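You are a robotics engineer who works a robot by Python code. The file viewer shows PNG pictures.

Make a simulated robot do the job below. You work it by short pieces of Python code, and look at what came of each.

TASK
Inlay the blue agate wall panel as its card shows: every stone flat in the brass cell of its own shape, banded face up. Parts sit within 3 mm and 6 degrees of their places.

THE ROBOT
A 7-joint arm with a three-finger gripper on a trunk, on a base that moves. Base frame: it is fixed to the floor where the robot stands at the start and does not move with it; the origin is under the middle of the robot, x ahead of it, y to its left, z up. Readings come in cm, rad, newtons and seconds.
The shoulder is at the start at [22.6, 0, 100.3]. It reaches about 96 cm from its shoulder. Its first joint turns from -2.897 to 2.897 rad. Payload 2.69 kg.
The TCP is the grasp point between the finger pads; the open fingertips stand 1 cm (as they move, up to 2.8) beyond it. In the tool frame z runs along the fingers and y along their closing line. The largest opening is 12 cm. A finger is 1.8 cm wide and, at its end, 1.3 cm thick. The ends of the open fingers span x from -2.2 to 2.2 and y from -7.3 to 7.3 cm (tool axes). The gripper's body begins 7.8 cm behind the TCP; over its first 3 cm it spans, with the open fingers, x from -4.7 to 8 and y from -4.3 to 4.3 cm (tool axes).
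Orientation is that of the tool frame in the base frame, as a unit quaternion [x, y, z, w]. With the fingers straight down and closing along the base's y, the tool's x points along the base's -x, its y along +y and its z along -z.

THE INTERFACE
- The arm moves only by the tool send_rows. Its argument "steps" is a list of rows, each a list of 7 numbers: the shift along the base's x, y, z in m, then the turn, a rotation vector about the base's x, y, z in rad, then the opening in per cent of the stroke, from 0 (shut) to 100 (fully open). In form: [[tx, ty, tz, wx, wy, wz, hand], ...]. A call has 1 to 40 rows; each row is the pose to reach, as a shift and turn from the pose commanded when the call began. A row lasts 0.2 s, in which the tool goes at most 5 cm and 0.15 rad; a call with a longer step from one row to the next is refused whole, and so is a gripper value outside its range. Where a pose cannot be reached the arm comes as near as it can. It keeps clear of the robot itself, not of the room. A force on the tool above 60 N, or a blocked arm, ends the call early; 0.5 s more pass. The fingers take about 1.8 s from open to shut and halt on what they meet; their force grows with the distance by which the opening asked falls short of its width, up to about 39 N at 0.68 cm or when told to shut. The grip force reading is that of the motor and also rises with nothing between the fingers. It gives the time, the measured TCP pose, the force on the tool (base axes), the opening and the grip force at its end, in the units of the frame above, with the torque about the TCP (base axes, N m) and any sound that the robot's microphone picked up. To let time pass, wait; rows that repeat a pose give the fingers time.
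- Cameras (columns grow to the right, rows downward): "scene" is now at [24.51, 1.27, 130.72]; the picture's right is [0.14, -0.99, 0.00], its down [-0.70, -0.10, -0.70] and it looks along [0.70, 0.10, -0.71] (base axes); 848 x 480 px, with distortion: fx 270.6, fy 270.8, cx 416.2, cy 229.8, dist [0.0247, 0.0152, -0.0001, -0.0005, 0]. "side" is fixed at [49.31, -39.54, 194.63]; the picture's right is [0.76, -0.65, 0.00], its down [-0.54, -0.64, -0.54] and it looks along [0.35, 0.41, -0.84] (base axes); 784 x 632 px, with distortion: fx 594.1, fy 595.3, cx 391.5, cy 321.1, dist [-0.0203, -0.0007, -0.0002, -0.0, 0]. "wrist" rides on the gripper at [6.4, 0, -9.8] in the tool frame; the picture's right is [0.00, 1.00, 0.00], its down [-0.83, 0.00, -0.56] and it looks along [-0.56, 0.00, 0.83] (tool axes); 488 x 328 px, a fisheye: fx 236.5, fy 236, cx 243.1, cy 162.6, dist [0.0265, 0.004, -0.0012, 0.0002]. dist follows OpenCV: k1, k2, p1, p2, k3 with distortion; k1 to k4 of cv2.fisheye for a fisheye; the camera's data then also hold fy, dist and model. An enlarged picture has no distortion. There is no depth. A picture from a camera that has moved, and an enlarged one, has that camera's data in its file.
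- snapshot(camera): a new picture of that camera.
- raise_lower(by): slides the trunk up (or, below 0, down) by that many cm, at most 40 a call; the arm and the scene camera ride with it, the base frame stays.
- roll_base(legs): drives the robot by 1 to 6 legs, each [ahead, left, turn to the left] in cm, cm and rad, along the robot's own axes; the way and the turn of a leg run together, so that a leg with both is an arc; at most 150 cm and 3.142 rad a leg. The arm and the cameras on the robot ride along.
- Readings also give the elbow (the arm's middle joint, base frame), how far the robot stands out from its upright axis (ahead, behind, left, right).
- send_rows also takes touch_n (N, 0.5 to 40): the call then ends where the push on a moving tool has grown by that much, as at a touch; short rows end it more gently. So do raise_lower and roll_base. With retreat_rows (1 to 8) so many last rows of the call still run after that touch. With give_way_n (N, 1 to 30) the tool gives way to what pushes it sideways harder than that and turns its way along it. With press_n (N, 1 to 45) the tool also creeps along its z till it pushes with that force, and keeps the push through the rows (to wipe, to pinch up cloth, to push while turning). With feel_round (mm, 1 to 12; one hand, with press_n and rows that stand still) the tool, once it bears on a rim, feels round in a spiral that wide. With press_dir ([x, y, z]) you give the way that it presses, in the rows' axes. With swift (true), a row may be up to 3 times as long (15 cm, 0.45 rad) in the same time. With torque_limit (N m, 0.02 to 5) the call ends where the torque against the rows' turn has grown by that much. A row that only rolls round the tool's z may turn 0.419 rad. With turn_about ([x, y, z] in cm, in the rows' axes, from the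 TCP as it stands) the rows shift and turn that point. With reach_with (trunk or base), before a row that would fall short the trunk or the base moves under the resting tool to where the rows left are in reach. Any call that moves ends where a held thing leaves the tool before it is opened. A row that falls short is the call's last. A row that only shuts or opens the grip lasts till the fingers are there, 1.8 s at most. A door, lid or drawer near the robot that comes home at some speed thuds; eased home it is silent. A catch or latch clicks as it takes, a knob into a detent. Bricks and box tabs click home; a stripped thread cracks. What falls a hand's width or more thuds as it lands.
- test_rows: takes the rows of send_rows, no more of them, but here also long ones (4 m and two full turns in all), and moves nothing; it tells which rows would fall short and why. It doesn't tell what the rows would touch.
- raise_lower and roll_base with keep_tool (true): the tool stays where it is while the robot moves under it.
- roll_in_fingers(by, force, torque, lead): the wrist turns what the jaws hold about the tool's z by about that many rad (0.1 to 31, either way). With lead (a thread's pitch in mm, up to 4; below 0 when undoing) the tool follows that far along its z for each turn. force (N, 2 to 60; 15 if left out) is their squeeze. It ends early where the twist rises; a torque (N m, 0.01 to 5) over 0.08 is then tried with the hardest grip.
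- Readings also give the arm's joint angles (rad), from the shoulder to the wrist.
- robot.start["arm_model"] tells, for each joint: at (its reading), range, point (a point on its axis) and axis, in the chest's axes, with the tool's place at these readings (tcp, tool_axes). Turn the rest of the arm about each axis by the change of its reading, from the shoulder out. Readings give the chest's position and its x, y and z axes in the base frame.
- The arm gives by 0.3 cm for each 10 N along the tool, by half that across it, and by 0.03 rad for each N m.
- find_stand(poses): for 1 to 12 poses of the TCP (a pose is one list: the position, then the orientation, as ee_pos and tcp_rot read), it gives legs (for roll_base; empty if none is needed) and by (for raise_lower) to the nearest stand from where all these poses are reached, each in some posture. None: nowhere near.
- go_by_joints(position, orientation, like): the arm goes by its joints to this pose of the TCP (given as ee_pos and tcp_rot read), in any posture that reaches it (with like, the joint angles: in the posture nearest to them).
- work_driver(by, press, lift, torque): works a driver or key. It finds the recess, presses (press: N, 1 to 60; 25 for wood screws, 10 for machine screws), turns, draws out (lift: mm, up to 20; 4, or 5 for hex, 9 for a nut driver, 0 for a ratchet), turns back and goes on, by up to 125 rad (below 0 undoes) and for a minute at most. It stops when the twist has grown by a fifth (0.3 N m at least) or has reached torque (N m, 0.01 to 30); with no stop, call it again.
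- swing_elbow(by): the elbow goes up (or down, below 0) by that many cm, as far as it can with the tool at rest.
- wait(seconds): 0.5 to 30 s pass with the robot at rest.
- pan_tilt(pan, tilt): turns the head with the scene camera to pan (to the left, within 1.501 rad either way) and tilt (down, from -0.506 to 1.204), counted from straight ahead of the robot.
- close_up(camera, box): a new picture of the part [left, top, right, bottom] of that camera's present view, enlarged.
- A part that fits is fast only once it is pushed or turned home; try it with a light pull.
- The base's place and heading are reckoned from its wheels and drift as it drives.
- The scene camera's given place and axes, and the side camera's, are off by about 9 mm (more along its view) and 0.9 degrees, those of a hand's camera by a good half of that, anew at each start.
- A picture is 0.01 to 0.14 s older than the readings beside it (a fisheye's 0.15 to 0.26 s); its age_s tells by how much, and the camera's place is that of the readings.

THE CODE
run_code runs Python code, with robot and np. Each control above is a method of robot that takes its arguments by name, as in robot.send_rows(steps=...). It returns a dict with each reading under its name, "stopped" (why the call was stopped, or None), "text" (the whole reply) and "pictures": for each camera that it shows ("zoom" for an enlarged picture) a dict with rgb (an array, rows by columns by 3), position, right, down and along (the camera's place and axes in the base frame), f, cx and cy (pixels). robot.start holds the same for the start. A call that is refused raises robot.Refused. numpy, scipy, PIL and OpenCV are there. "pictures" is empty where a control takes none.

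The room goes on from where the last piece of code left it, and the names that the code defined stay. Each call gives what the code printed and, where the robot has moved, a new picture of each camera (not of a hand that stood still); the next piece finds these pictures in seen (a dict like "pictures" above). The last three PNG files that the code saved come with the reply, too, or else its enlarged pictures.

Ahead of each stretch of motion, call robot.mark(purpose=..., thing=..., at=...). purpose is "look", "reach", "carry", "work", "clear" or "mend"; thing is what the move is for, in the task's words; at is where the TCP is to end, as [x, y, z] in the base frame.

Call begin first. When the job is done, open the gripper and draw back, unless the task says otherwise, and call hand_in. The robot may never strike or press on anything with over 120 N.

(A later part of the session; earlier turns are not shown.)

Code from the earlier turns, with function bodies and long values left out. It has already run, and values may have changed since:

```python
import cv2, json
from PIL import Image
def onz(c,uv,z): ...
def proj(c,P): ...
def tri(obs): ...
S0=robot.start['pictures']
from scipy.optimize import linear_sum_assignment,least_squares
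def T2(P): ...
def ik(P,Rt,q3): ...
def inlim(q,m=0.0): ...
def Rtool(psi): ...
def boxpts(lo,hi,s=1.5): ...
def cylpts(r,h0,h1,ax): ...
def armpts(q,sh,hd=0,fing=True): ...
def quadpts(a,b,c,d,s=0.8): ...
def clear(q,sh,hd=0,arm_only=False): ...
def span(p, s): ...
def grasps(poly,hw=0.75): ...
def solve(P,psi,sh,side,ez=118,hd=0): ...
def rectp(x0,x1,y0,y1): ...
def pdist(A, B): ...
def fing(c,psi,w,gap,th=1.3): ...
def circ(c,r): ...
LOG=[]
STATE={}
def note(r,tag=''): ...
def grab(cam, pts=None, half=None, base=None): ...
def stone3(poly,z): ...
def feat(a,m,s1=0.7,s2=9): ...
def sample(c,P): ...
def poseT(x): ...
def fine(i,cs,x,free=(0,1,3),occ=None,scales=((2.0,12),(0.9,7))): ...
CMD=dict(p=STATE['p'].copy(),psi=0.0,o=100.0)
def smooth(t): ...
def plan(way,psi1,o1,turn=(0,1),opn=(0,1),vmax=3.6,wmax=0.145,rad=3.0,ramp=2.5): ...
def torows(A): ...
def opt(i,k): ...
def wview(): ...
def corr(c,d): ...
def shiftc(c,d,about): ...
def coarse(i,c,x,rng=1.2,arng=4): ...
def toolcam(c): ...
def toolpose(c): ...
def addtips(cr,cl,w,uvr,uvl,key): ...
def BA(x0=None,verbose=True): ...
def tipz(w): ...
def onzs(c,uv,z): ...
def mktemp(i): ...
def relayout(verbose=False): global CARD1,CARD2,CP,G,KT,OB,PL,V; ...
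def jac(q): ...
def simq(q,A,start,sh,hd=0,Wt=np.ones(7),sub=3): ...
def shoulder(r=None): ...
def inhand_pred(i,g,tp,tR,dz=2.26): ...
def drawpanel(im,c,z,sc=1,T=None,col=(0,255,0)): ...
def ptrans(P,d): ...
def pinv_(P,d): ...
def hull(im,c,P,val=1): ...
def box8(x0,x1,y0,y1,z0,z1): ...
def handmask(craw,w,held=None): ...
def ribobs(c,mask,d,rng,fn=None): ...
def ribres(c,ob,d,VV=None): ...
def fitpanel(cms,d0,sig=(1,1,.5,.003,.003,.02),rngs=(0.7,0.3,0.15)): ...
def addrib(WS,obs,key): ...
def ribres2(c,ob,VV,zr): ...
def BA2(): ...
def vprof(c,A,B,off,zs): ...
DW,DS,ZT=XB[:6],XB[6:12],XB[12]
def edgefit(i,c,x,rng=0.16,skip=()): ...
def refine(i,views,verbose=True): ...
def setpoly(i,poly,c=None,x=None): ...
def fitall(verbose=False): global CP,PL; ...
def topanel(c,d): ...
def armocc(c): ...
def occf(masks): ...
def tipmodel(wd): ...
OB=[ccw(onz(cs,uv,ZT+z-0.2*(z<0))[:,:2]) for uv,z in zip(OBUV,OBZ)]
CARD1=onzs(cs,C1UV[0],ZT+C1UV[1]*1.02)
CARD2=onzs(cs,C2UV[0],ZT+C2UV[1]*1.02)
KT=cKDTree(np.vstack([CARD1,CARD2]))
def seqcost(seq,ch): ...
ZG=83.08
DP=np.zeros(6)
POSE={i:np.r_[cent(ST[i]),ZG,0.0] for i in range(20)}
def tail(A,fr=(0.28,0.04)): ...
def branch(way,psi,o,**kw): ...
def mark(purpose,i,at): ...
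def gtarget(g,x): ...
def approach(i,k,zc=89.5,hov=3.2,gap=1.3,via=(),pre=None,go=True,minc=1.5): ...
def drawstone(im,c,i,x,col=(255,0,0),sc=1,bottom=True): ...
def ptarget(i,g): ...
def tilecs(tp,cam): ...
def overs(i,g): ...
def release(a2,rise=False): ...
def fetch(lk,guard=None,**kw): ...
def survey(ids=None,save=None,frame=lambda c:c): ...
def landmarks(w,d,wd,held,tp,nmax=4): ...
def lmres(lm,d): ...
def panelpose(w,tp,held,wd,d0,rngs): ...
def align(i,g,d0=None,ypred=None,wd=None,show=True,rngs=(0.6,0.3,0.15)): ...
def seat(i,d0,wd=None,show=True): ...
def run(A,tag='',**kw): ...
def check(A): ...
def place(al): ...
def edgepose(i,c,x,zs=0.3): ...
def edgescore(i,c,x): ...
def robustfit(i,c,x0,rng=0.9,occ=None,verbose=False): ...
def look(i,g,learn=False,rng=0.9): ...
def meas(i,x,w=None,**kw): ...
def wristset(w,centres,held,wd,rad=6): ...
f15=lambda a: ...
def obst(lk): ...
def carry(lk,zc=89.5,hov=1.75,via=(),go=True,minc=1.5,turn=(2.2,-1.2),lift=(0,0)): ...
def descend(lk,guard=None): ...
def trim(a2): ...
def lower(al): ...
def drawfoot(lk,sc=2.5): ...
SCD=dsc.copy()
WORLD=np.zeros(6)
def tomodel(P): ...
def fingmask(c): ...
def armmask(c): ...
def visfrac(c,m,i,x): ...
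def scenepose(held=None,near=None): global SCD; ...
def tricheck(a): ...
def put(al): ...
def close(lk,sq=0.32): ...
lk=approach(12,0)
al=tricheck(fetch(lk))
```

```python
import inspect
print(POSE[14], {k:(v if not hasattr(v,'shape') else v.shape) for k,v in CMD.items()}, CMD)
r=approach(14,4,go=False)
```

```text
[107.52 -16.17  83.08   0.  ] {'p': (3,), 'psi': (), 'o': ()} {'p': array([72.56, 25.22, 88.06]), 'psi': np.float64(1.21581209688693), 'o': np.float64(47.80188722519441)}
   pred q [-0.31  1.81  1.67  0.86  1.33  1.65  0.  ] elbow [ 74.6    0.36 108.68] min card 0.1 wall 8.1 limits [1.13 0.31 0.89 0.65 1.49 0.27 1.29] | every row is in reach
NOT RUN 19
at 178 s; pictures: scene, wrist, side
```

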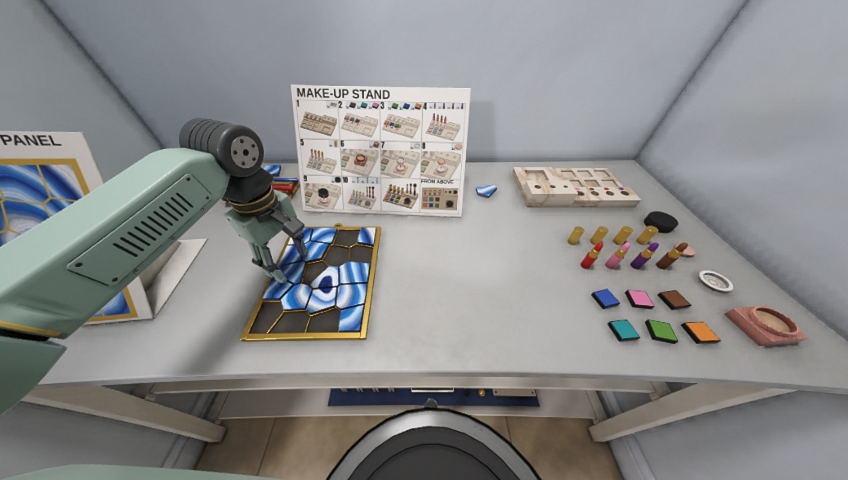

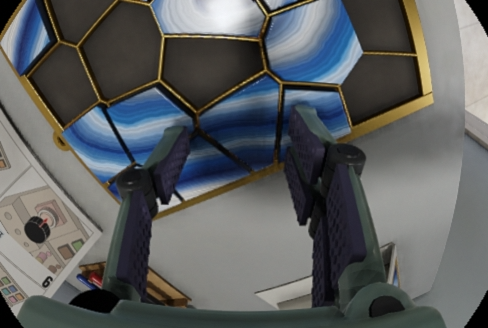

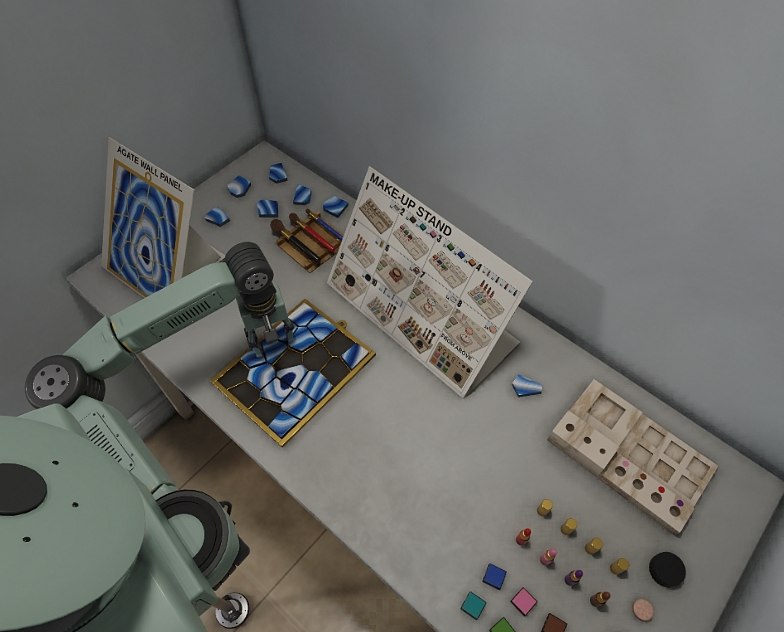

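```python
print('CARD2',CARD2.min(0),CARD2.max(0),'CARD1',CARD1.min(0),CARD1.max(0))
g=opt(14,4);print(g, np.degrees(g['psi']))
sh,hd=shoulder()
for via in ([[90,-14,89.5]],[[88,-17,89.5]],[[92,-19,89.5]],[[85,-10,89.5],[97,-19,89.5]]):
    A=approach(14,4,via=via,go=False)
    Q=simq(STATE['r']['joint angles'],A,np.r_[CMD['p'],CMD['psi']],sh,hd)
    print(np.array([clear(q,sh,hd)[0] for q in Q]).round(1))
print(np.c_[A[:,:3],np.degrees(A[:,3])])
c=robot.close_up(camera='side',box=[440,300,640,480])
```

```text
CARD2 [92.16 -9.11 81.95] [114.89  33.76 108.57] CARD1 [54.37 45.98 81.95] [ 78.54  75.11 109.7 ]
{'k': 4, 'sc': np.float64(0.5298257882269723), 'm': np.float64(0.7923257882269732), 's0': np.float64(0.7500000000000027), 'sv': np.float64(0.19986794782944795), 'ang': np.float64(0.0), 'w': np.float64(4.739679666843493), 'off': array([-0.36,  0.83]), 'psi': np.float64(2.588703319144077)} 148.32177459846343
   pred q [-0.31  1.83  1.72  0.86  1.28  1.62  0.01] elbow [ 74.47   0.23 109.3 ] min card 1.2 wall 8.1 limits [1.13 0.24 0.84 0.56 1.49 0.27 1.29] | every row is in reach
NOT RUN 21
[15.9 14.9 13.8 12.8 11.7 10.8  9.8  8.8  7.9  7.   6.1  5.2  4.5  3.1  1.5  1.2  1.6  1.9  2.   2.1  2.1]
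   pred q [-0.3   1.83  1.74  0.86  1.26  1.62  0.01] elbow [ 74.43   0.18 109.49] min card 2.1 wall 8.1 limits [1.12 0.21 0.83 0.51 1.5  0.27 1.29] | every row is in reach
NOT RUN 22
[16.  15.2 14.3 13.4 12.5 11.7 11.  10.2  9.4  8.6  7.9  7.2  7.1  6.8  4.9  3.3  2.4  2.3  2.1  2.1  2.1  2.1]
   pred q [-0.3   1.83  1.73  0.86  1.27  1.62  0.01] elbow [ 74.46   0.22 109.35] min card 2.1 wall 8.1 limits [1.13 0.23 0.84 0.55 1.5  0.27 1.29] | every row is in reach
NOT RUN 21
[15.9 14.9 13.7 12.6 11.5 10.5  9.6  8.5  7.5  6.6  5.6  4.8  5.1  6.2  5.1  3.7  3.   2.2  2.1  2.1  2.1]
   pred q [-0.3   1.83  1.74  0.86  1.26  1.62  0.01] elbow [ 74.44   0.18 109.49] min card 2.1 wall 8.1 limits [1.13 0.23 0.83 0.51 1.5  0.27 1.29] | every row is in reach
NOT RUN 21
[15.9 15.2 14.3 13.4 12.5 11.8 11.  10.2  9.4  8.7  7.8  6.1  4.6  4.   4.9  4.5  3.5  2.3  2.1  2.1  2.1]
[[ 72.83  24.45  89.33  69.66]
 [ 74.02  21.11  89.55  70.48]
 [ 75.2   17.74  89.55  74.05]
 [ 76.39  14.38  89.54  79.35]
 [ 77.58  11.02  89.54  84.75]
 [ 78.76   7.66  89.53  90.14]
 [ 79.95   4.3   89.52  95.53]
 [ 81.14   0.94  89.52 100.93]
 [ 82.32  -2.42  89.51 106.32]
 [ 83.51  -5.78  89.51 111.71]
 [ 84.82  -9.08  89.5  117.11]
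 [ 87.26 -11.66  89.5  122.5 ]
 [ 90.1  -13.82  89.5  127.89]
 [ 92.95 -15.96  89.5  133.29]
 [ 95.83 -18.05  89.5  138.68]
 [ 99.32 -18.09  89.6  143.98]
 [102.69 -16.95  89.73 147.52]
 [106.04 -15.74  89.81 148.32]
 [106.7  -15.51  89.01 148.32]
 [106.92 -15.43  88.75 148.32]
 [106.95 -15.42  88.7  148.32]]
at 178 s; pictures: scene, wrist, side, 782_zoom.png
```

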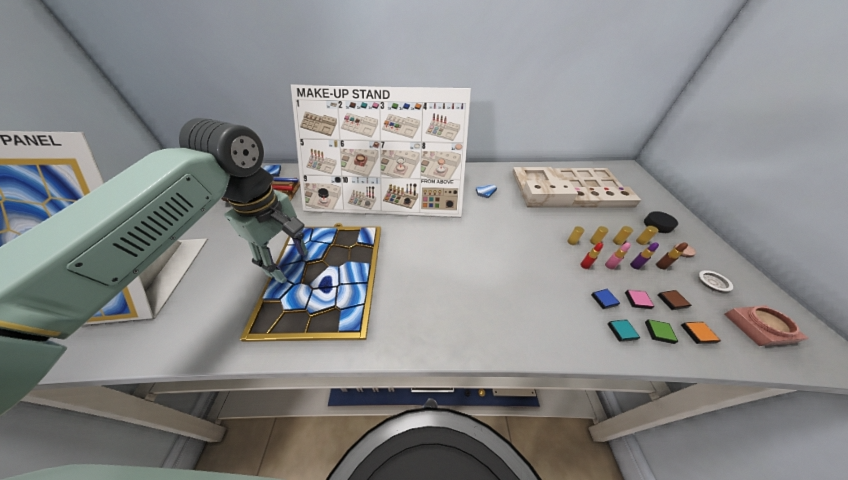

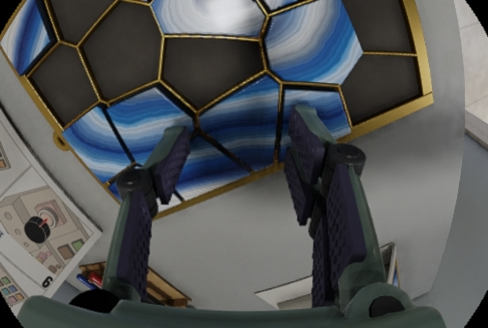

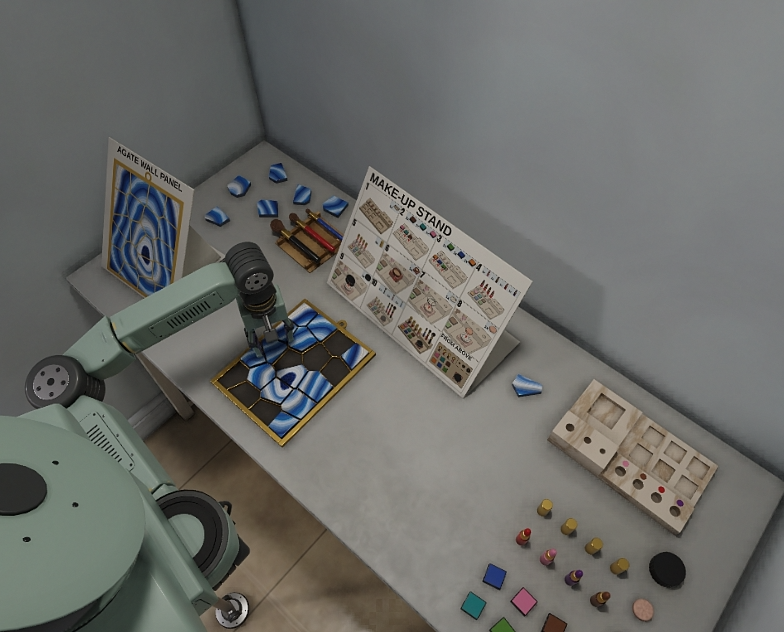

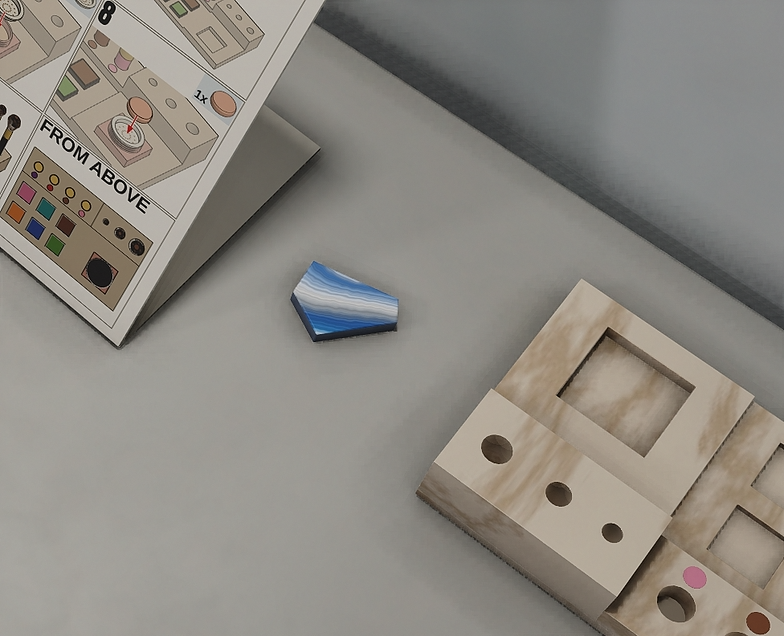

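```python
A=approach(14,4,via=[[88,-17,89.5]],go=False)
Q=simq(STATE['r']['joint angles'],A,np.r_[CMD['p'],CMD['psi']],sh,hd)
q=Q[-1];parts=armpts(q,sh,hd)
for n,p in zip(['up','el','br','fa','wr','h','f'],parts):
    d,j=KT.query(p);k=d.argmin();print(n,d.min().round(1),p[k],KT.data[j[k]])
sd=corr(robot.snapshot(camera='side')['pictures']['side'],DS)
sc=corr(robot.snapshot(camera='scene')['pictures']['scene'],np.zeros(6))
im=cv2.resize(sd['rgb'],None,fx=2,fy=2)
for u in proj(sd,CARD2[::3]): cv2.circle(im,tuple((u*2+0.5).astype(int)),1,(255,0,0),-1)
for p in parts:
    for u in proj(sd,p[::3]): cv2.circle(im,tuple((u*2+0.5).astype(int)),1,(0,255,0),-1)
Image.fromarray(im[250:1000,550:1400]).save('a.png')
print(DS,DW,SCD,DP,WORLD)
```

```text
   pred q [-0.3   1.83  1.74  0.86  1.26  1.62  0.01] elbow [ 74.43   0.18 109.49] min card 2.1 wall 8.1 limits [1.12 0.21 0.83 0.51 1.5  0.27 1.29] | every row is in reach
NOT RUN 22
up 31.3 [ 72.4    0.11 105.27] [98.96  2.45 88.84]
el 24.8 [ 80.03   1.35 105.57] [101.35   3.48  92.98]
br 19.4 [ 88.33   0.9  108.73] [104.72   2.98  98.48]
fa 6.5 [106.06 -11.38 109.1 ] [110.48  -7.78 105.91]
wr 4.3 [109.51 -11.58 107.84] [110.9   -7.74 106.59]
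h 2.1 [106.67 -10.19  99.79] [106.71  -8.12  99.75]
f 4.1 [108.86 -10.25  92.84] [108.91  -6.19  92.6 ]
[ 0.31 -0.52 -0.01  0.   -0.01 -0.  ] [ 0.3  -0.23  0.24 -0.01  0.    0.  ] [-0.25 -0.45  0.75 -0.   -0.   -0.01] [0.  0.  0.1 0.  0.  0. ] [0. 0. 0. 0. 0. 0.]
at 178 s; pictures: scene, wrist, side, a.png
```

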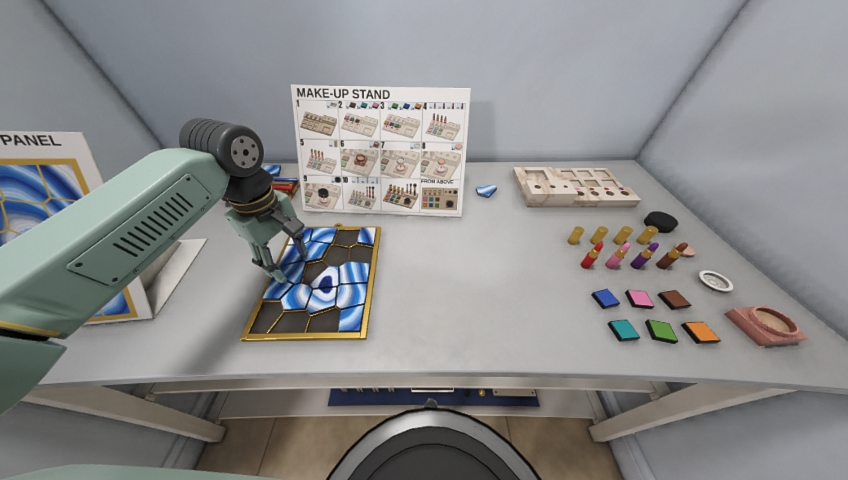

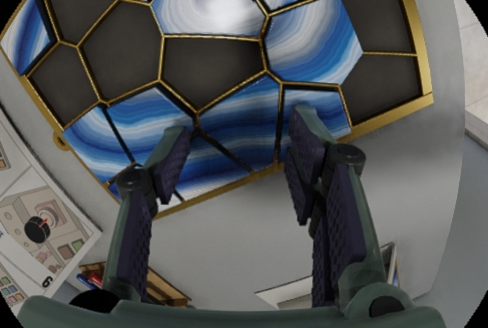

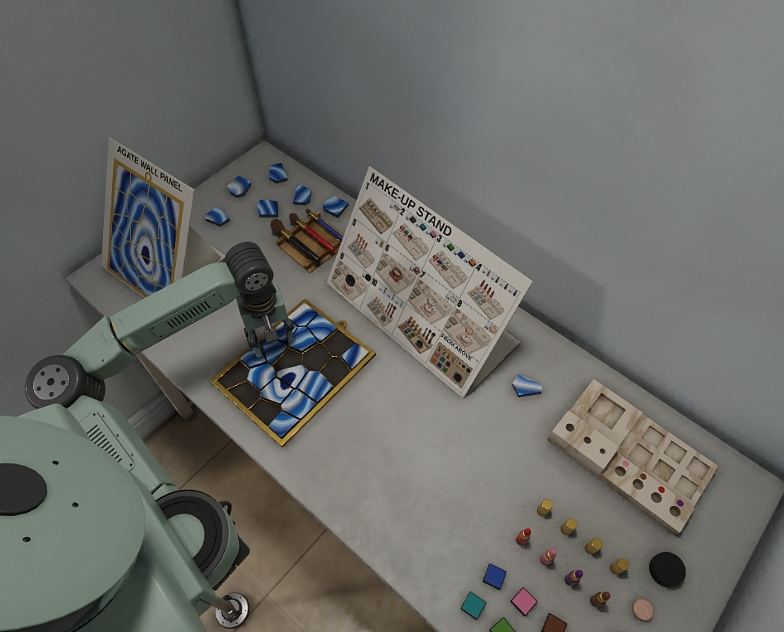

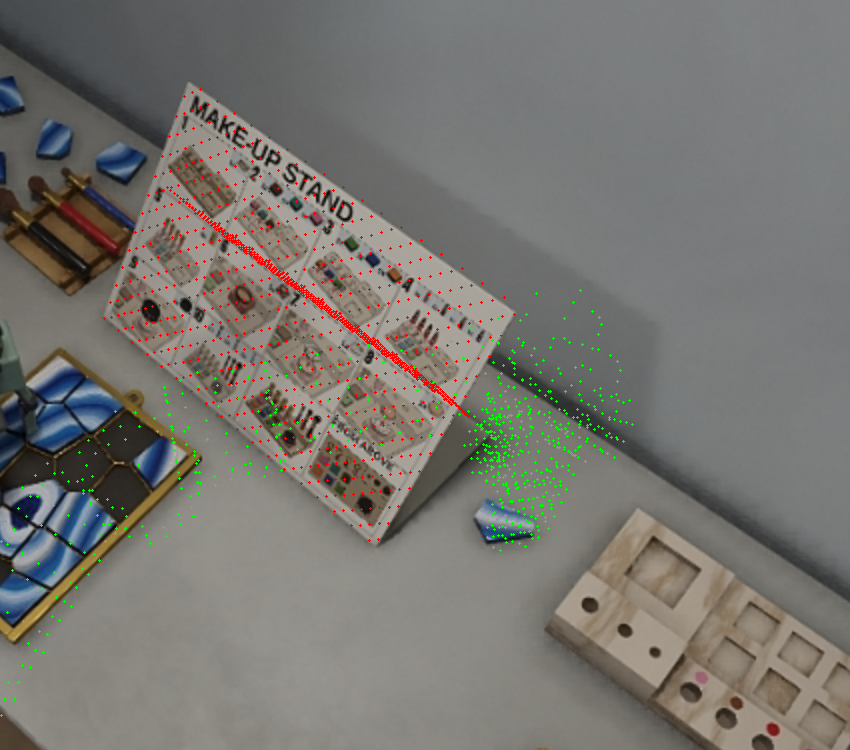

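```python
scm=topanel(robot.snapshot(camera='scene')['pictures']['scene'],SCD)
print(tri([(sd,np.array([[532,281.]])),(scm,np.array([[471,88.]]))]),tri([(sd,np.array([[464,397.]])),(scm,np.array([[462,217.]]))]))
P,_=tri([(sd,np.array([[532,281.]])),(scm,np.array([[471,88.]]))])
assert KT.query(P)[0]<1.3
lk=approach(14,4,via=[[90,-18,89.5]]); survey()
```

```text
(array([110.61,  -8.09, 108.53]), [0.1, 0.1]) (array([96.  , -9.5 , 82.08]), [0.21, 0.21])
Traceback (most recent call last):
  File "code93", line 4, in <module>
    assert KT.query(P)[0]<1.3
           ^^^^^^^^^^^^^^^^^^
AssertionError
at 178 s; pictures: none, as the robot has not moved
```

```python
def zoomgrid(cam,uvs,h=10,name='a.png'):
    ims=[];cs=[]
    for u in uvs:
        p=robot.close_up(camera=cam,box=[int(u[0]-h),int(u[1]-h),int(u[0]+h),int(u[1]+h)])['pictures']['zoom'];cs.append(p)
        ims.append(cv2.resize(p['rgb'],(300,300),interpolation=cv2.INTER_AREA))
    return cs,np.hstack(ims)
c1,i1=zoomgrid('side',[(369.5,166),(532,281),(464,397),(327,283)],12)
c2,i2=zoomgrid('scene',[(291,85),(471,88),(462,217),(303,211)],8)
print([c['rgb'].shape for c in c1+c2])
Image.fromarray(np.vstack([i1,i2])).save('a.png')
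```

```text
[(636, 784, 3), (636, 784, 3), (636, 784, 3), (636, 784, 3), (482, 848, 3), (482, 848, 3), (482, 848, 3), (482, 848, 3)]
at 178 s; pictures: a.png
```

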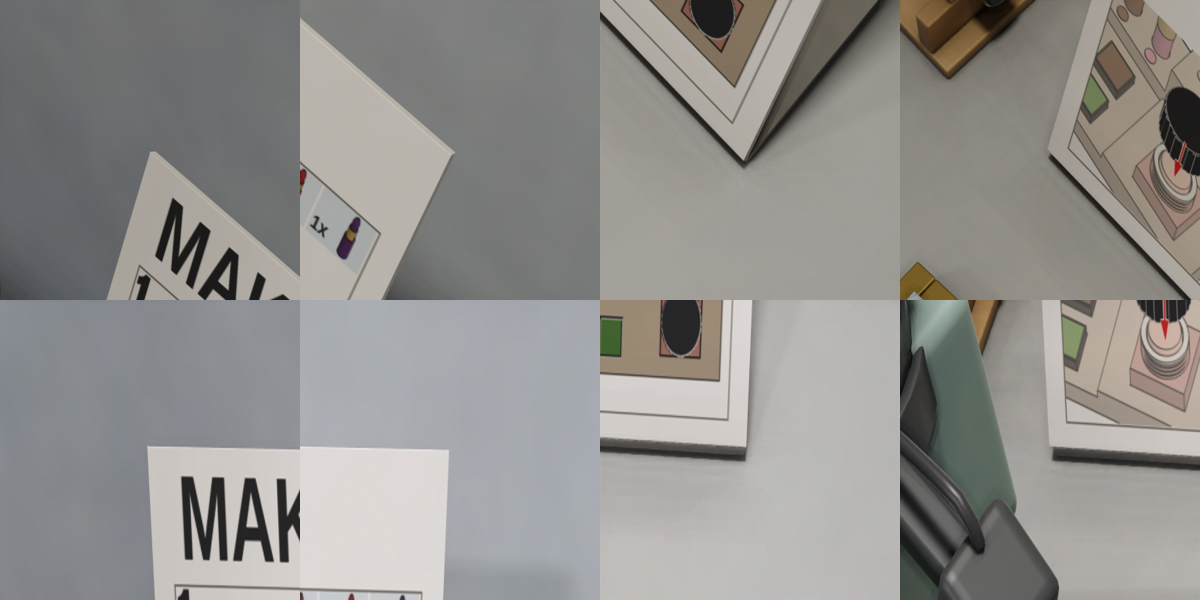

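```python
def cuv(c,u): H,W=c['rgb'].shape[:2];return np.array([[(u[0]+.5)*W/300-.5,(u[1]+.5)*H/300-.5]])
us=[(151,152),(152,154),(144,160),(149,150)];uc=[(147.5,147),(148.5,150),(145.5,146.5),(152.5,146)]
CC2=[]
for a,b,u,v in zip(c1,c2,us,uc):
    P,e=tri([(corr(a,DS),cuv(a,u)),(topanel(b,SCD),cuv(b,v))]);CC2.append(P);print(P,e,KT.query(P)[0])
CC2=np.array(CC2);print(np.linalg.norm(CC2-np.roll(CC2,1,0),axis=1),T2(CC2))
def quadpts(a,b,c,d,st=0.7):
    n=int(np.linalg.norm(b-a)/st)+2;m=int(np.linalg.norm(d-a)/st)+2
    u,v=np.meshgrid(np.linspace(0,1,n),np.linspace(0,1,m));u=u.reshape(-1,1);v=v.reshape(-1,1)
    return (a*(1-u)+b*u)*(1-v)+(d*(1-u)+c*u)*v
print(len(CARD1),len(CARD2),KT.n)
Pb=onz(sd,np.array([[521,343.]]),81.9);print(Pb)
```

```text
[107.18  33.89 108.29] [0.0, 0.0] 0.33027626343199434
[110.65  -8.12 108.46] [0.02, 0.02] 1.272646490459302
[95.65 -9.46 82.33] [0.01, 0.01] 0.540948656824772
[92.17 32.42 82.25] [0.03, 0.03] 0.3034118050983314
[30.09 42.16 30.17 42.02] [[ 56.48  26.1  108.29]
 [ 53.93 -15.98 108.46]
 [ 38.89 -15.16  82.33]
 [ 41.41  26.78  82.25]]
1951 3219 5170
[[114.89  -8.14  81.9 ]]
at 178 s; pictures: none, as the robot has not moved
```

```python
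from scipy.spatial import cKDTree
bk=Pb[0]-CC2[2];bk[2]=0
CARD2=np.vstack([quadpts(*CC2),quadpts(CC2[3],CC2[2],CC2[2]+bk,CC2[3]+bk,1.5),quadpts(CC2[0],CC2[1],CC2[2]+bk,CC2[3]+bk,1.5)])
KT=cKDTree(np.vstack([CARD1,CARD2]))
lk=approach(14,4,via=[[90,-18,89.5]],minc=1.3)
if isinstance(lk,dict): survey()
```

```text
pred q [-0.3   1.83  1.73  0.86  1.27  1.62  0.01] elbow [ 74.45   0.2  109.42] min card 1.7 wall 8.1 limits [1.13 0.22 0.83 0.53 1.5  0.27 1.29] | every row is in reach
approach14 (21 rows) t 182.5 p [106.99, -15.31, 88.76] psi 148.79 tilt [-0.11  0.03] w 5.96 gf 0.2 F [0.0, -0.2, 0.3] stop None
   q [-0.307, 1.81, 1.688, 0.855, 1.314, 1.642, 0.002] elbow [74.5, 0.08, 108.94] chest [30.07, -7.06, 100.73]
   fit: edge-only pose differs by [ 0.2  -0.08  0.35] -0.37 deg edge score 0.78
   look 14 s 0.94 moved [-0.21  0.22  0.06] -0.04 delta [-0.11  0.24 -3.28] in tool [-0.21 -0.15  3.28] yaw -0.53
   survey 19:(-0.05 -0.06 +0.5 s0.98) 10:(+0.06 +0.06 -0.3 s0.99) 9:(+0.08 +0.06 +0.3 s0.99) 6:(-0.06 -0.04 -0.1 s0.99) 11:(+0.04 -0.00 -0.9 s0.98) 7:(+0.03 +0.02 +0.5 s0.99) 12:(-0.04 -0.07 +0.1 s0.96)
at 183 s; pictures: scene, wrist, side, l.png
```

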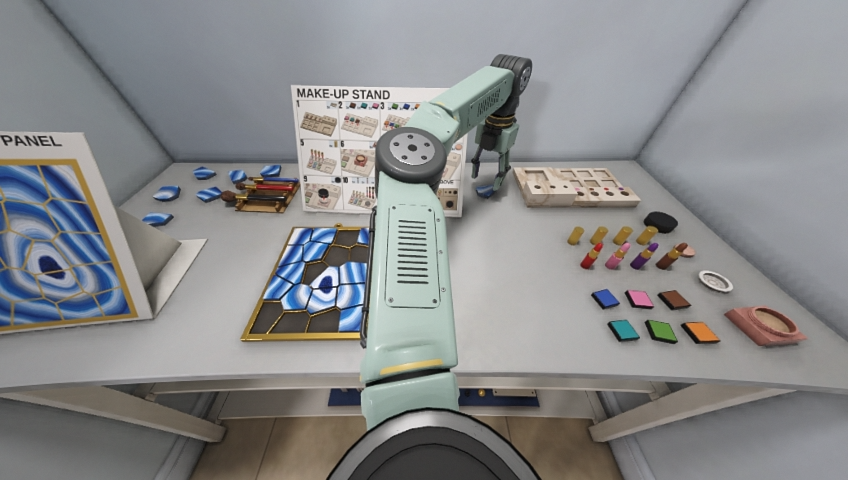

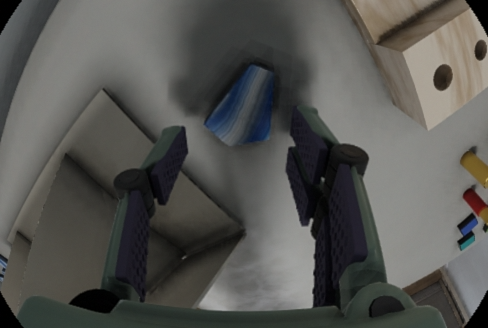

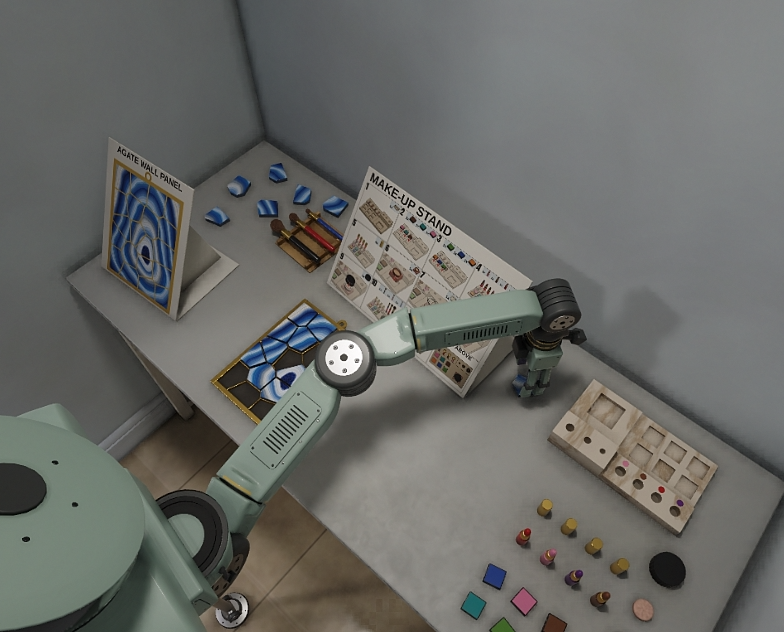

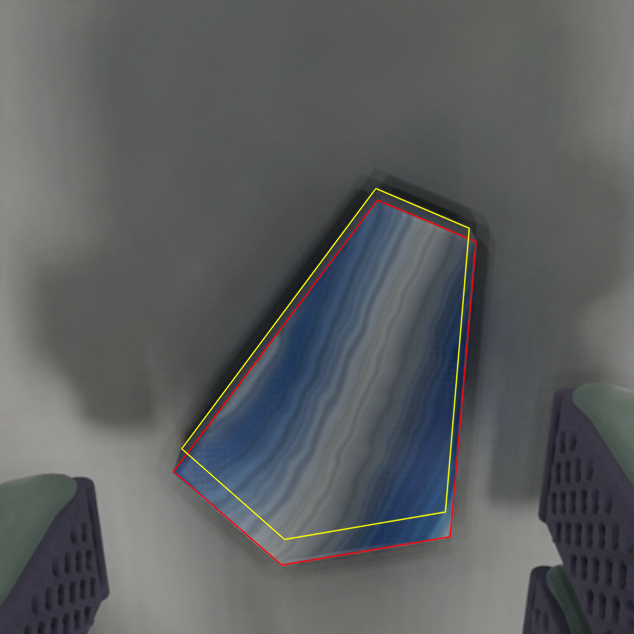

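```python
sp=scenepose();print(sp[1:] if sp else None,SCD)
c1,i1=zoomgrid('side',[(110,138),(193,189),(177,319),(100,265)],12)
c2,i2=zoomgrid('scene',[(82,132),(154,319),(206,239),(178,240)],8)
Image.fromarray(np.vstack([i1,i2])).save('a.png')
z=robot.close_up(camera='side',box=[60,110,380,340])['pictures']['zoom'];Image.fromarray(z['rgb']).save('b.png')
z=robot.close_up(camera='scene',box=[100,130,320,260])['pictures']['zoom'];Image.fromarray(z['rgb']).save('c.png')
```

```text
(np.float64(0.002392383218756723), 5) [-0.24 -0.41  0.72 -0.   -0.   -0.  ]
at 183 s; pictures: a.png, b.png, c.png
```

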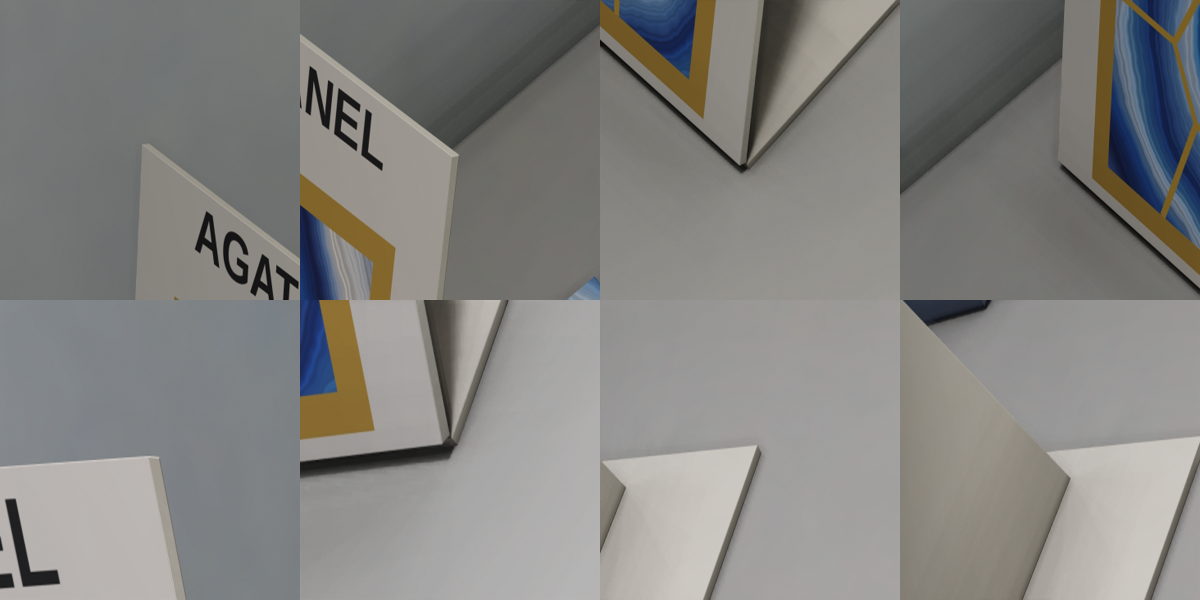

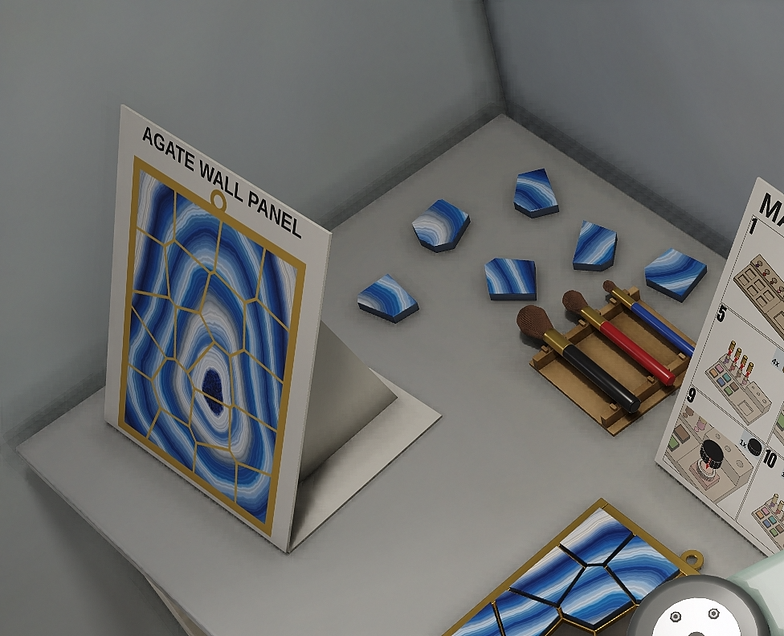

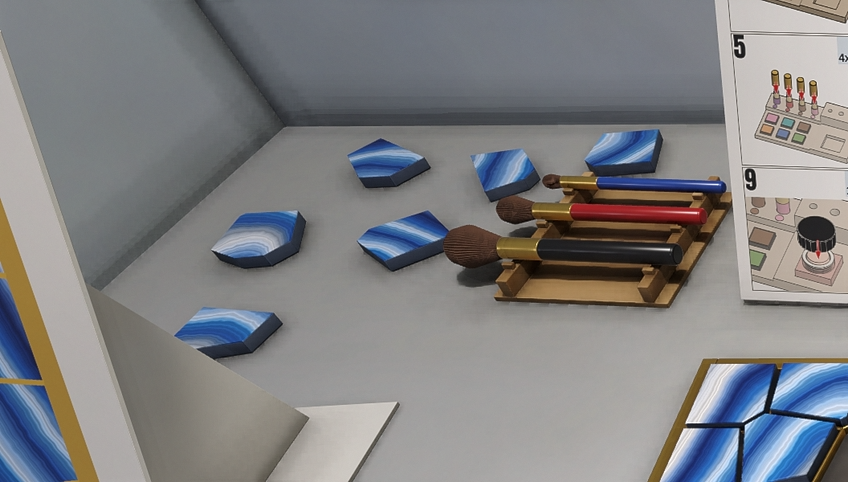

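```python
TRa,e1=tri([(corr(c1[1],DS),cuv(c1[1],(153,157))),(topanel(c2[0],SCD),cuv(c2[0],(149,158)))])
BRa,e2=tri([(corr(c1[2],DS),cuv(c1[2],(141,166))),(topanel(c2[1],SCD),cuv(c2[1],(142,145)))])
print(TRa,e1,BRa,e2,np.linalg.norm(TRa-BRa),KT.query(TRa)[0],KT.query(BRa)[0])
TLa=onz(corr(c1[0],DS),cuv(c1[0],(142,146)),TRa[2])[0];BLa=onz(corr(c1[3],DS),cuv(c1[3],(159,163)),BRa[2])[0]
FRa=onz(topanel(c2[2],SCD),cuv(c2[2],(158,147)),82.15)[0]
print(TLa,BLa,FRa,KT.query(TLa)[0],KT.query(BLa)[0]);print(T2([TLa,TRa,BRa,BLa,FRa]))
ZS=corr(robot.close_up(camera='side',box=[190,130,380,290])['pictures']['zoom'],DS);ZC=topanel(z,SCD)
Image.fromarray(ZS['rgb']).save('a.png')
# far stones by both cameras
FAR={}
for i in range(6):
    x0=POSE[i].copy();x0[2]=ZG-0.08;o=[]
    for cam,base,f in(('side',corr(S0['side'],DS),lambda c:corr(c,DS)),('scene',topanel(sp[0],SCD),lambda c:topanel(c,SCD))):
        c=f(grab(cam,stone3(x0[:2]+circ(0,5),x0[2]),base=base));x=coarse(i,c,x0,rng=1.5,arng=0);x,s=fine(i,c,x);o.append((c,x,s))
    def res(y):
        r=[]
        for c,x,s in o: dv=x[:3]-c['position'];r+=list(x[:2]+dv[:2]/dv[2]*(y[2]-x[2])-y[:2])
        return r
    y=least_squares(res,x0[:3]);FAR[i]=(o,y.x)
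    print(i,POSE[i],'side',o[0][1],'%.2f'%o[0][2],'scene',o[1][1],'%.2f'%o[1][2],'tri',y.x,'%.2f'%np.abs(y.fun).max())
print(OB.shape if hasattr(OB,'shape') else OB)
```

```text
[ 75.54  50.   109.94] [0.0, 0.0] [59.86 46.3  82.19] [0.03, 0.03] 32.09025775663745 0.47431334975460876 0.45836074966055423
[ 69.75  75.28 109.94] [54.11 71.51 82.19] [79.46 50.42 82.15] 0.4020715060765313 0.7830046856233256
[[ 25.33  72.4  109.94]
 [ 27.46  46.56 109.94]
 [ 11.42  45.13  82.19]
 [  9.32  70.9   82.19]
 [ 31.4   46.41  82.15]]
0 [104.08  69.65  83.08   0.  ] side [104.07  69.61  83.     0.  ] 0.99 scene [103.91  69.44  83.     0.  ] 0.98 tri [104.19  69.81  82.78] 0.02
1 [93.52 72.21 83.08  0.  ] side [93.51 72.16 83.   -0.  ] 0.99 scene [93.38 72.   83.    0.  ] 0.99 tri [93.61 72.37 82.78] 0.01
2 [104.31  58.84  83.08   0.  ] side [104.3  58.8  83.   -0. ] 0.99 scene [104.17  58.69  83.    -0.  ] 0.99 tri [104.39  58.94  82.82] 0.01
3 [108.43  50.32  83.08   0.  ] side [108.4   50.28  83.     0.  ] 0.99 scene [108.3  50.2  83.    0. ] 0.99 tri [108.48  50.38  82.86] 0.01
4 [94.92 60.88 83.08  0.  ] side [94.91 60.84 83.    0.  ] 1.00 scene [94.8  60.72 83.    0.  ] 0.99 tri [95.   60.99 82.81] 0.01
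5 [83.54 66.85 83.08  0.  ] side [83.54 66.81 83.    0.  ] 0.99 scene [83.44 66.66 83.   -0.  ] 0.89 tri [83.62 67.01 82.78] 0.01
[array([[ 91.57, -35.91],
       [ 91.49, -35.52],
       [ 91.27, -35.19],
       [ 90.94, -34.97],
       [ 90.55, -34.89],
       [ 90.16, -34.96],
       [ 89.83, -35.18],
       [ 89.61, -35.51],
       [ 89.53, -35.9 ],
       [ 89.6 , -36.29],
       [ 89.82, -36.62],
       [ 90.15, -36.85],
       [ 90.54, -36.93],
       [ 90.93, -36.85],
       [ 91.27, -36.63],
       [ 91.49, -36.3 ]]), array([[ 92.35, -41.09],
       [ 92.27, -40.7 ],
       [ 92.05, -40.36],
       [ 91.72, -40.14],
       [ 91.33, -40.06],
       [ 90.94, -40.13],
       [ 90.6 , -40.35],
       [ 90.38, -40.68],
       [ 90.3 , -41.07],
       [ 90.38, -41.46],
       [ 90.6 , -41.8 ],
       [ 90.93, -42.02],
       [ 91.32, -42.1 ],
       [ 91.71, -42.03],
       [ 92.04, -41.81],
       [ 92.27, -41.48]]), array([[ 93.03, -46.24],
       [ 92.96, -45.85],
       [ 92.74, -45.52],
       [ 92.41, -45.3 ],
       [ 92.02, -45.21],
       [ 91.63, -45.29],
       [ 91.29, -45.51],
       [ 91.07, -45.84],
       [ 90.99, -46.23],
       [ 91.07, -46.62],
       [ 91.29, -46.96],
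       [ 91.62, -47.18],
       [ 92.01, -47.26],
       [ 92.4 , -47.18],
       [ 92.73, -46.96],
       [ 92.95, -46.63]]), array([[ 84.77, -36.82],
       [ 84.69, -36.41],
       [ 84.46, -36.06],
       [ 84.11, -35.82],
       [ 83.7 , -35.74],
       [ 83.29, -35.82],
       [ 82.94, -36.05],
       [ 82.71, -36.39],
       [ 82.62, -36.8 ],
       [ 82.7 , -37.21],
       [ 82.93, -37.56],
       [ 83.28, -37.8 ],
       [ 83.69, -37.88],
       [ 84.1 , -37.8 ],
       [ 84.45, -37.57],
       [ 84.68, -37.23]]), array([[ 85.56, -42.14],
       [ 85.48, -41.73],
       [ 85.25, -41.38],
       [ 84.9 , -41.14],
       [ 84.49, -41.06],
       [ 84.08, -41.13],
       [ 83.73, -41.37],
       [ 83.5 , -41.71],
       [ 83.41, -42.12],
       [ 83.49, -42.53],
       [ 83.72, -42.88],
       [ 84.07, -43.12],
       [ 84.48, -43.2 ],
       [ 84.89, -43.12],
       [ 85.24, -42.89],
       [ 85.47, -42.55]]), array([[ 73.65, -36.91],
       [ 75.05, -39.94],
       [ 77.88, -38.75],
       [ 76.64, -35.74]]), array([[102.11, -27.01],
       [107.12, -55.53],
       [123.39, -53.34],
       [118.52, -26.26]]), array([[ 89.83,  50.41],
       [ 90.58,  38.5 ],
       [105.64,  39.8 ],
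       [103.87,  51.33]]), array([[94.47, 53.25],
       [94.34, 53.91],
       [93.97, 54.47],
       [93.41, 54.84],
       [92.75, 54.98],
       [92.09, 54.85],
       [91.53, 54.49],
       [91.15, 53.93],
       [91.02, 53.27],
       [91.15, 52.61],
       [91.52, 52.05],
       [92.08, 51.68],
       [92.74, 51.54],
       [93.4 , 51.67],
       [93.96, 52.04],
       [94.34, 52.59]]), array([[98.7 , 52.83],
       [98.62, 53.26],
       [98.38, 53.62],
       [98.01, 53.87],
       [97.59, 53.95],
       [97.16, 53.87],
       [96.8 , 53.63],
       [96.55, 53.28],
       [96.46, 52.85],
       [96.55, 52.42],
       [96.79, 52.06],
       [97.15, 51.82],
       [97.58, 51.73],
       [98.  , 51.81],
       [98.37, 52.05],
       [98.61, 52.41]]), array([[102.09,  52.12],
       [102.04,  52.35],
       [101.91,  52.55],
       [101.71,  52.68],
       [101.48,  52.73],
       [101.25,  52.69],
       [101.05,  52.56],
       [100.91,  52.36],
       [100.87,  52.13],
       [100.91,  51.89],
       [101.04,  51.7 ],
       [101.24,  51.56],
       [101.47,  51.52],
       [101.71,  51.56],
       [101.91,  51.69],
       [102.04,  51.89]]), array([[60.11, 46.12],
       [79.69, 50.33],
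       [73.93, 75.18],
       [54.37, 70.98]])]
at 183 s; pictures: a.png
```

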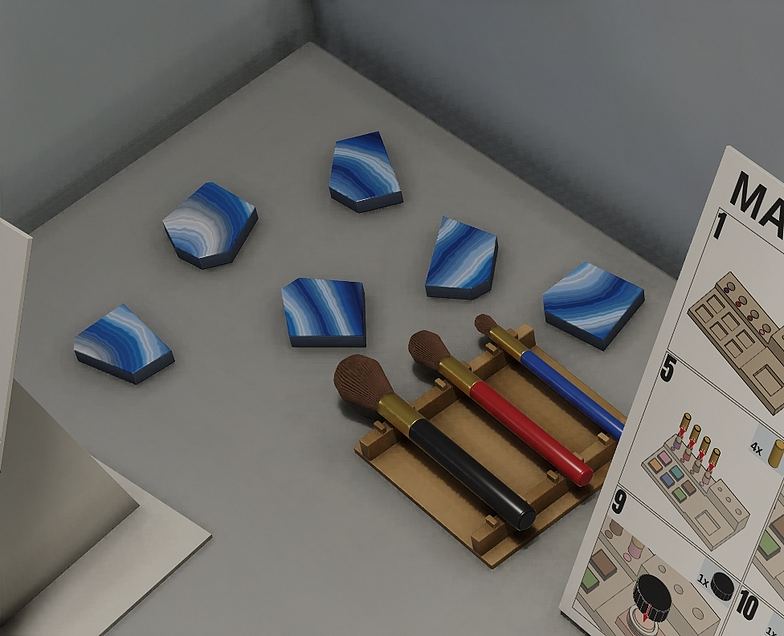

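```python
PTS={}
for n,a,b in [('big',(359,381),(470,247)),('mid',(427,347),(514,209)),('small',(484,323),(550,181)),('blackend',(524,517),(675,254)),('redend',(583,478),(701,215)),('trayFL',(356,452),(496,297)),('trayFR',(492,566),(669,305)),('corner',(310,42),(286,127))]:
    P,e=tri([(ZS,np.array([a],float)),(ZC,np.array([b],float))]);PTS[n]=P;print(n,P,e,T2(P)[0])
print('back edge',T2(onz(ZS,np.array([[310,42],[670,277.]]),81.7)),T2(onz(ZC,np.array([[286,127],[720,123.]]),81.7)))
print('left edge',T2(onz(ZS,np.array([[310,42],[35,232.]]),81.7)),T2(onz(ZC,np.array([[286,127],[103,288.]]),81.7)))
lk2=descend(lk,guard=None)
```

```text
big [92.49 52.91 84.47] [0.03, 0.03] [44.65 47.02 84.47]
mid [97.38 52.61 84.31] [0.01, 0.01] [49.45 46.03 84.31]
small [101.35  52.08  84.17] [0.03, 0.03] [53.3  44.94 84.17]
blackend [93.8  37.67 84.51] [0.06, 0.06] [43.77 31.75 84.51]
redend [98.18 37.68 84.71] [0.01, 0.01] [48.11 31.13 84.71]
trayFL [89.87 50.2  82.23] [0.03, 0.03] [41.68 44.71 82.23]
trayFR [91.12 37.71 81.95] [0.06, 0.06] [41.13 32.18 81.95]
corner [109.14  83.73  81.51] [0.04, 0.04] [65.52 75.15 81.51]
back edge [[65.39 75.01 81.7 ]
 [65.6  40.5  81.7 ]] [[65.22 74.79 81.7 ]
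 [65.72 36.13 81.7 ]]
left edge [[65.39 75.01 81.7 ]
 [40.82 74.94 81.7 ]] [[65.22 74.79 81.7 ]
 [43.34 74.99 81.7 ]]
down14 (5 rows) t 183.6 p [106.82, -15.25, 85.41] psi 148.20 tilt [-0.08  0.14] w 5.96 gf 0.0 F [0.3, 0.9, -0.4] stop None
   q [-0.33, 1.77, 1.703, 0.904, 1.333, 1.593, -0.009] elbow [74.65, 0.96, 107.41] chest [30.08, -7.06, 100.73]
   fit: edge-only pose differs by [0.01 0.   0.04] -0.18 deg edge score 0.89
   look 14 s 0.93 moved [-0.17 -0.13 -0.07] -0.07 delta [-0.11 -0.06 -0.06] in tool [-0.06  0.11  0.06] yaw -0.08
at 184 s; pictures: scene, wrist, side, l.png
```

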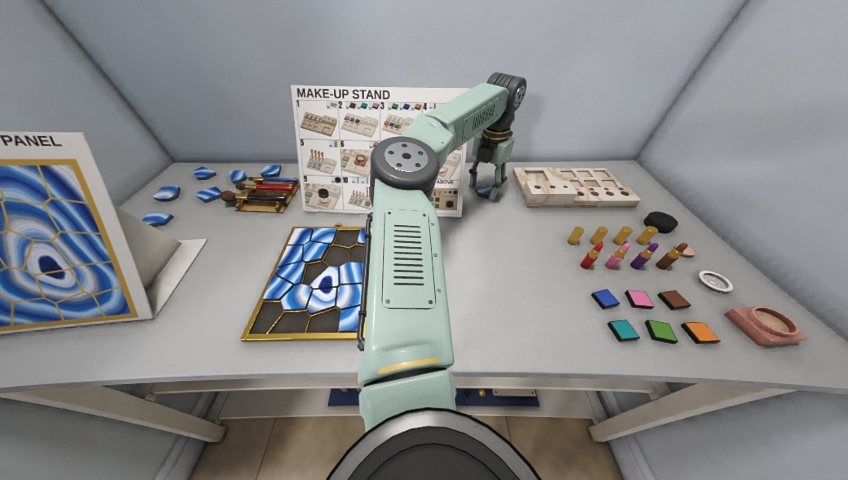

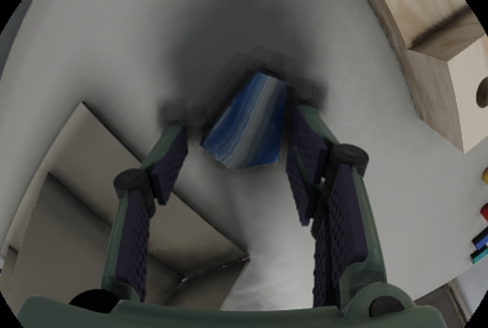

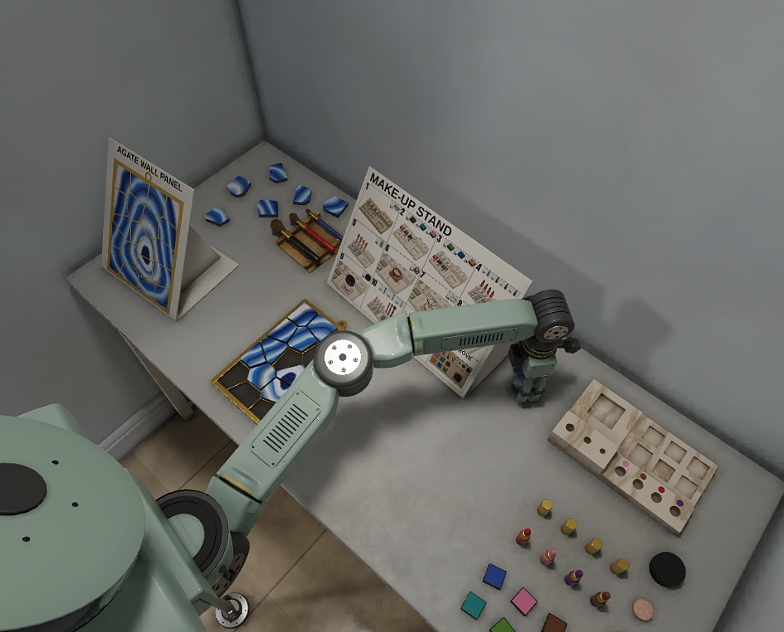

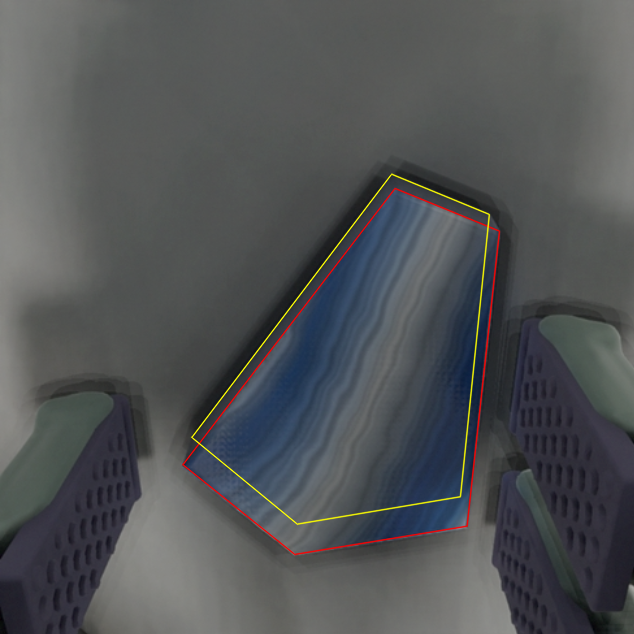

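```python
r=close(lk2);assert r['grasp_force']>6 and abs(r['grip_width']-lk2['g']['w'])<0.3
al=carry(lk2,via=[[90,-18,89.5]],minc=1.3,lift=(-1,-0.8),turn=(5,-1.2))
if isinstance(al,dict): al=tricheck(al)
```

```text
close14 (w 4.74) (1 rows) t 184.7 p [106.81, -15.26, 85.43] psi 148.31 tilt [0.06 0.22] w 4.73 gf 14.8 F [-0.3, -0.1, -0.2] stop None
   q [-0.33, 1.77, 1.703, 0.904, 1.333, 1.593, -0.01] elbow [74.65, 0.96, 107.41] chest [30.08, -7.06, 100.73]
   pred q [-1.66  1.57  1.29  1.99  1.45  1.83  2.57] elbow [ 40.09  29.12 101.8 ] min card 1.8 wall 8.2 limits [1.2  0.28 0.86 0.52 1.41 0.16 0.43] | every row is in reach
carry14 (24 rows) t 189.9 p [73.96, 20.8, 87.82] psi 13.21 tilt [0.09 0.24] w 4.73 gf 14.9 F [0.0, 0.4, -0.4] stop None
   q [-1.686, 1.674, 1.351, 1.991, 1.388, 1.728, 2.58] elbow [39.57, 28.92, 105.11] chest [30.08, -7.06, 100.69]
   fit: edge-only pose differs by [-0.27 -0.07  0.43] 1.15 deg edge score 0.78
   landmarks [16, 19, 10, 8] rms 0.035 ribs 95
   stone s 0.79 in tool [-0.05 -0.03  2.42] yaw -0.32 tilt [ 1.65 -1.19] depth 0.34 edges +0.17 +0.17 +0.17 +0.03 +0.02 +0.04 +0.00 +0.07 +0.03
   panel [-0.08 -0.14  0.1 ] [ 0.01 -0.05 -0.02] n 127 rms 0.022 sd mm [0.04 0.05 0.19] => delta [-0.07 -0.03 -1.78] yaw 0.04
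      side 0.5 s 0.94 at this height: [-0.04 -0.07] 0.09
      scene 0.9 (rms 0.004 n5) s 0.86 at this height: [-0.09 -0.06] 0.15
      wrist s 0.79 at this height: [-0.07 -0.03] 0.04
   combined delta [-0.05 -0.03 -1.83] yaw 0.08
at 190 s; pictures: scene, wrist, side, a.png
```

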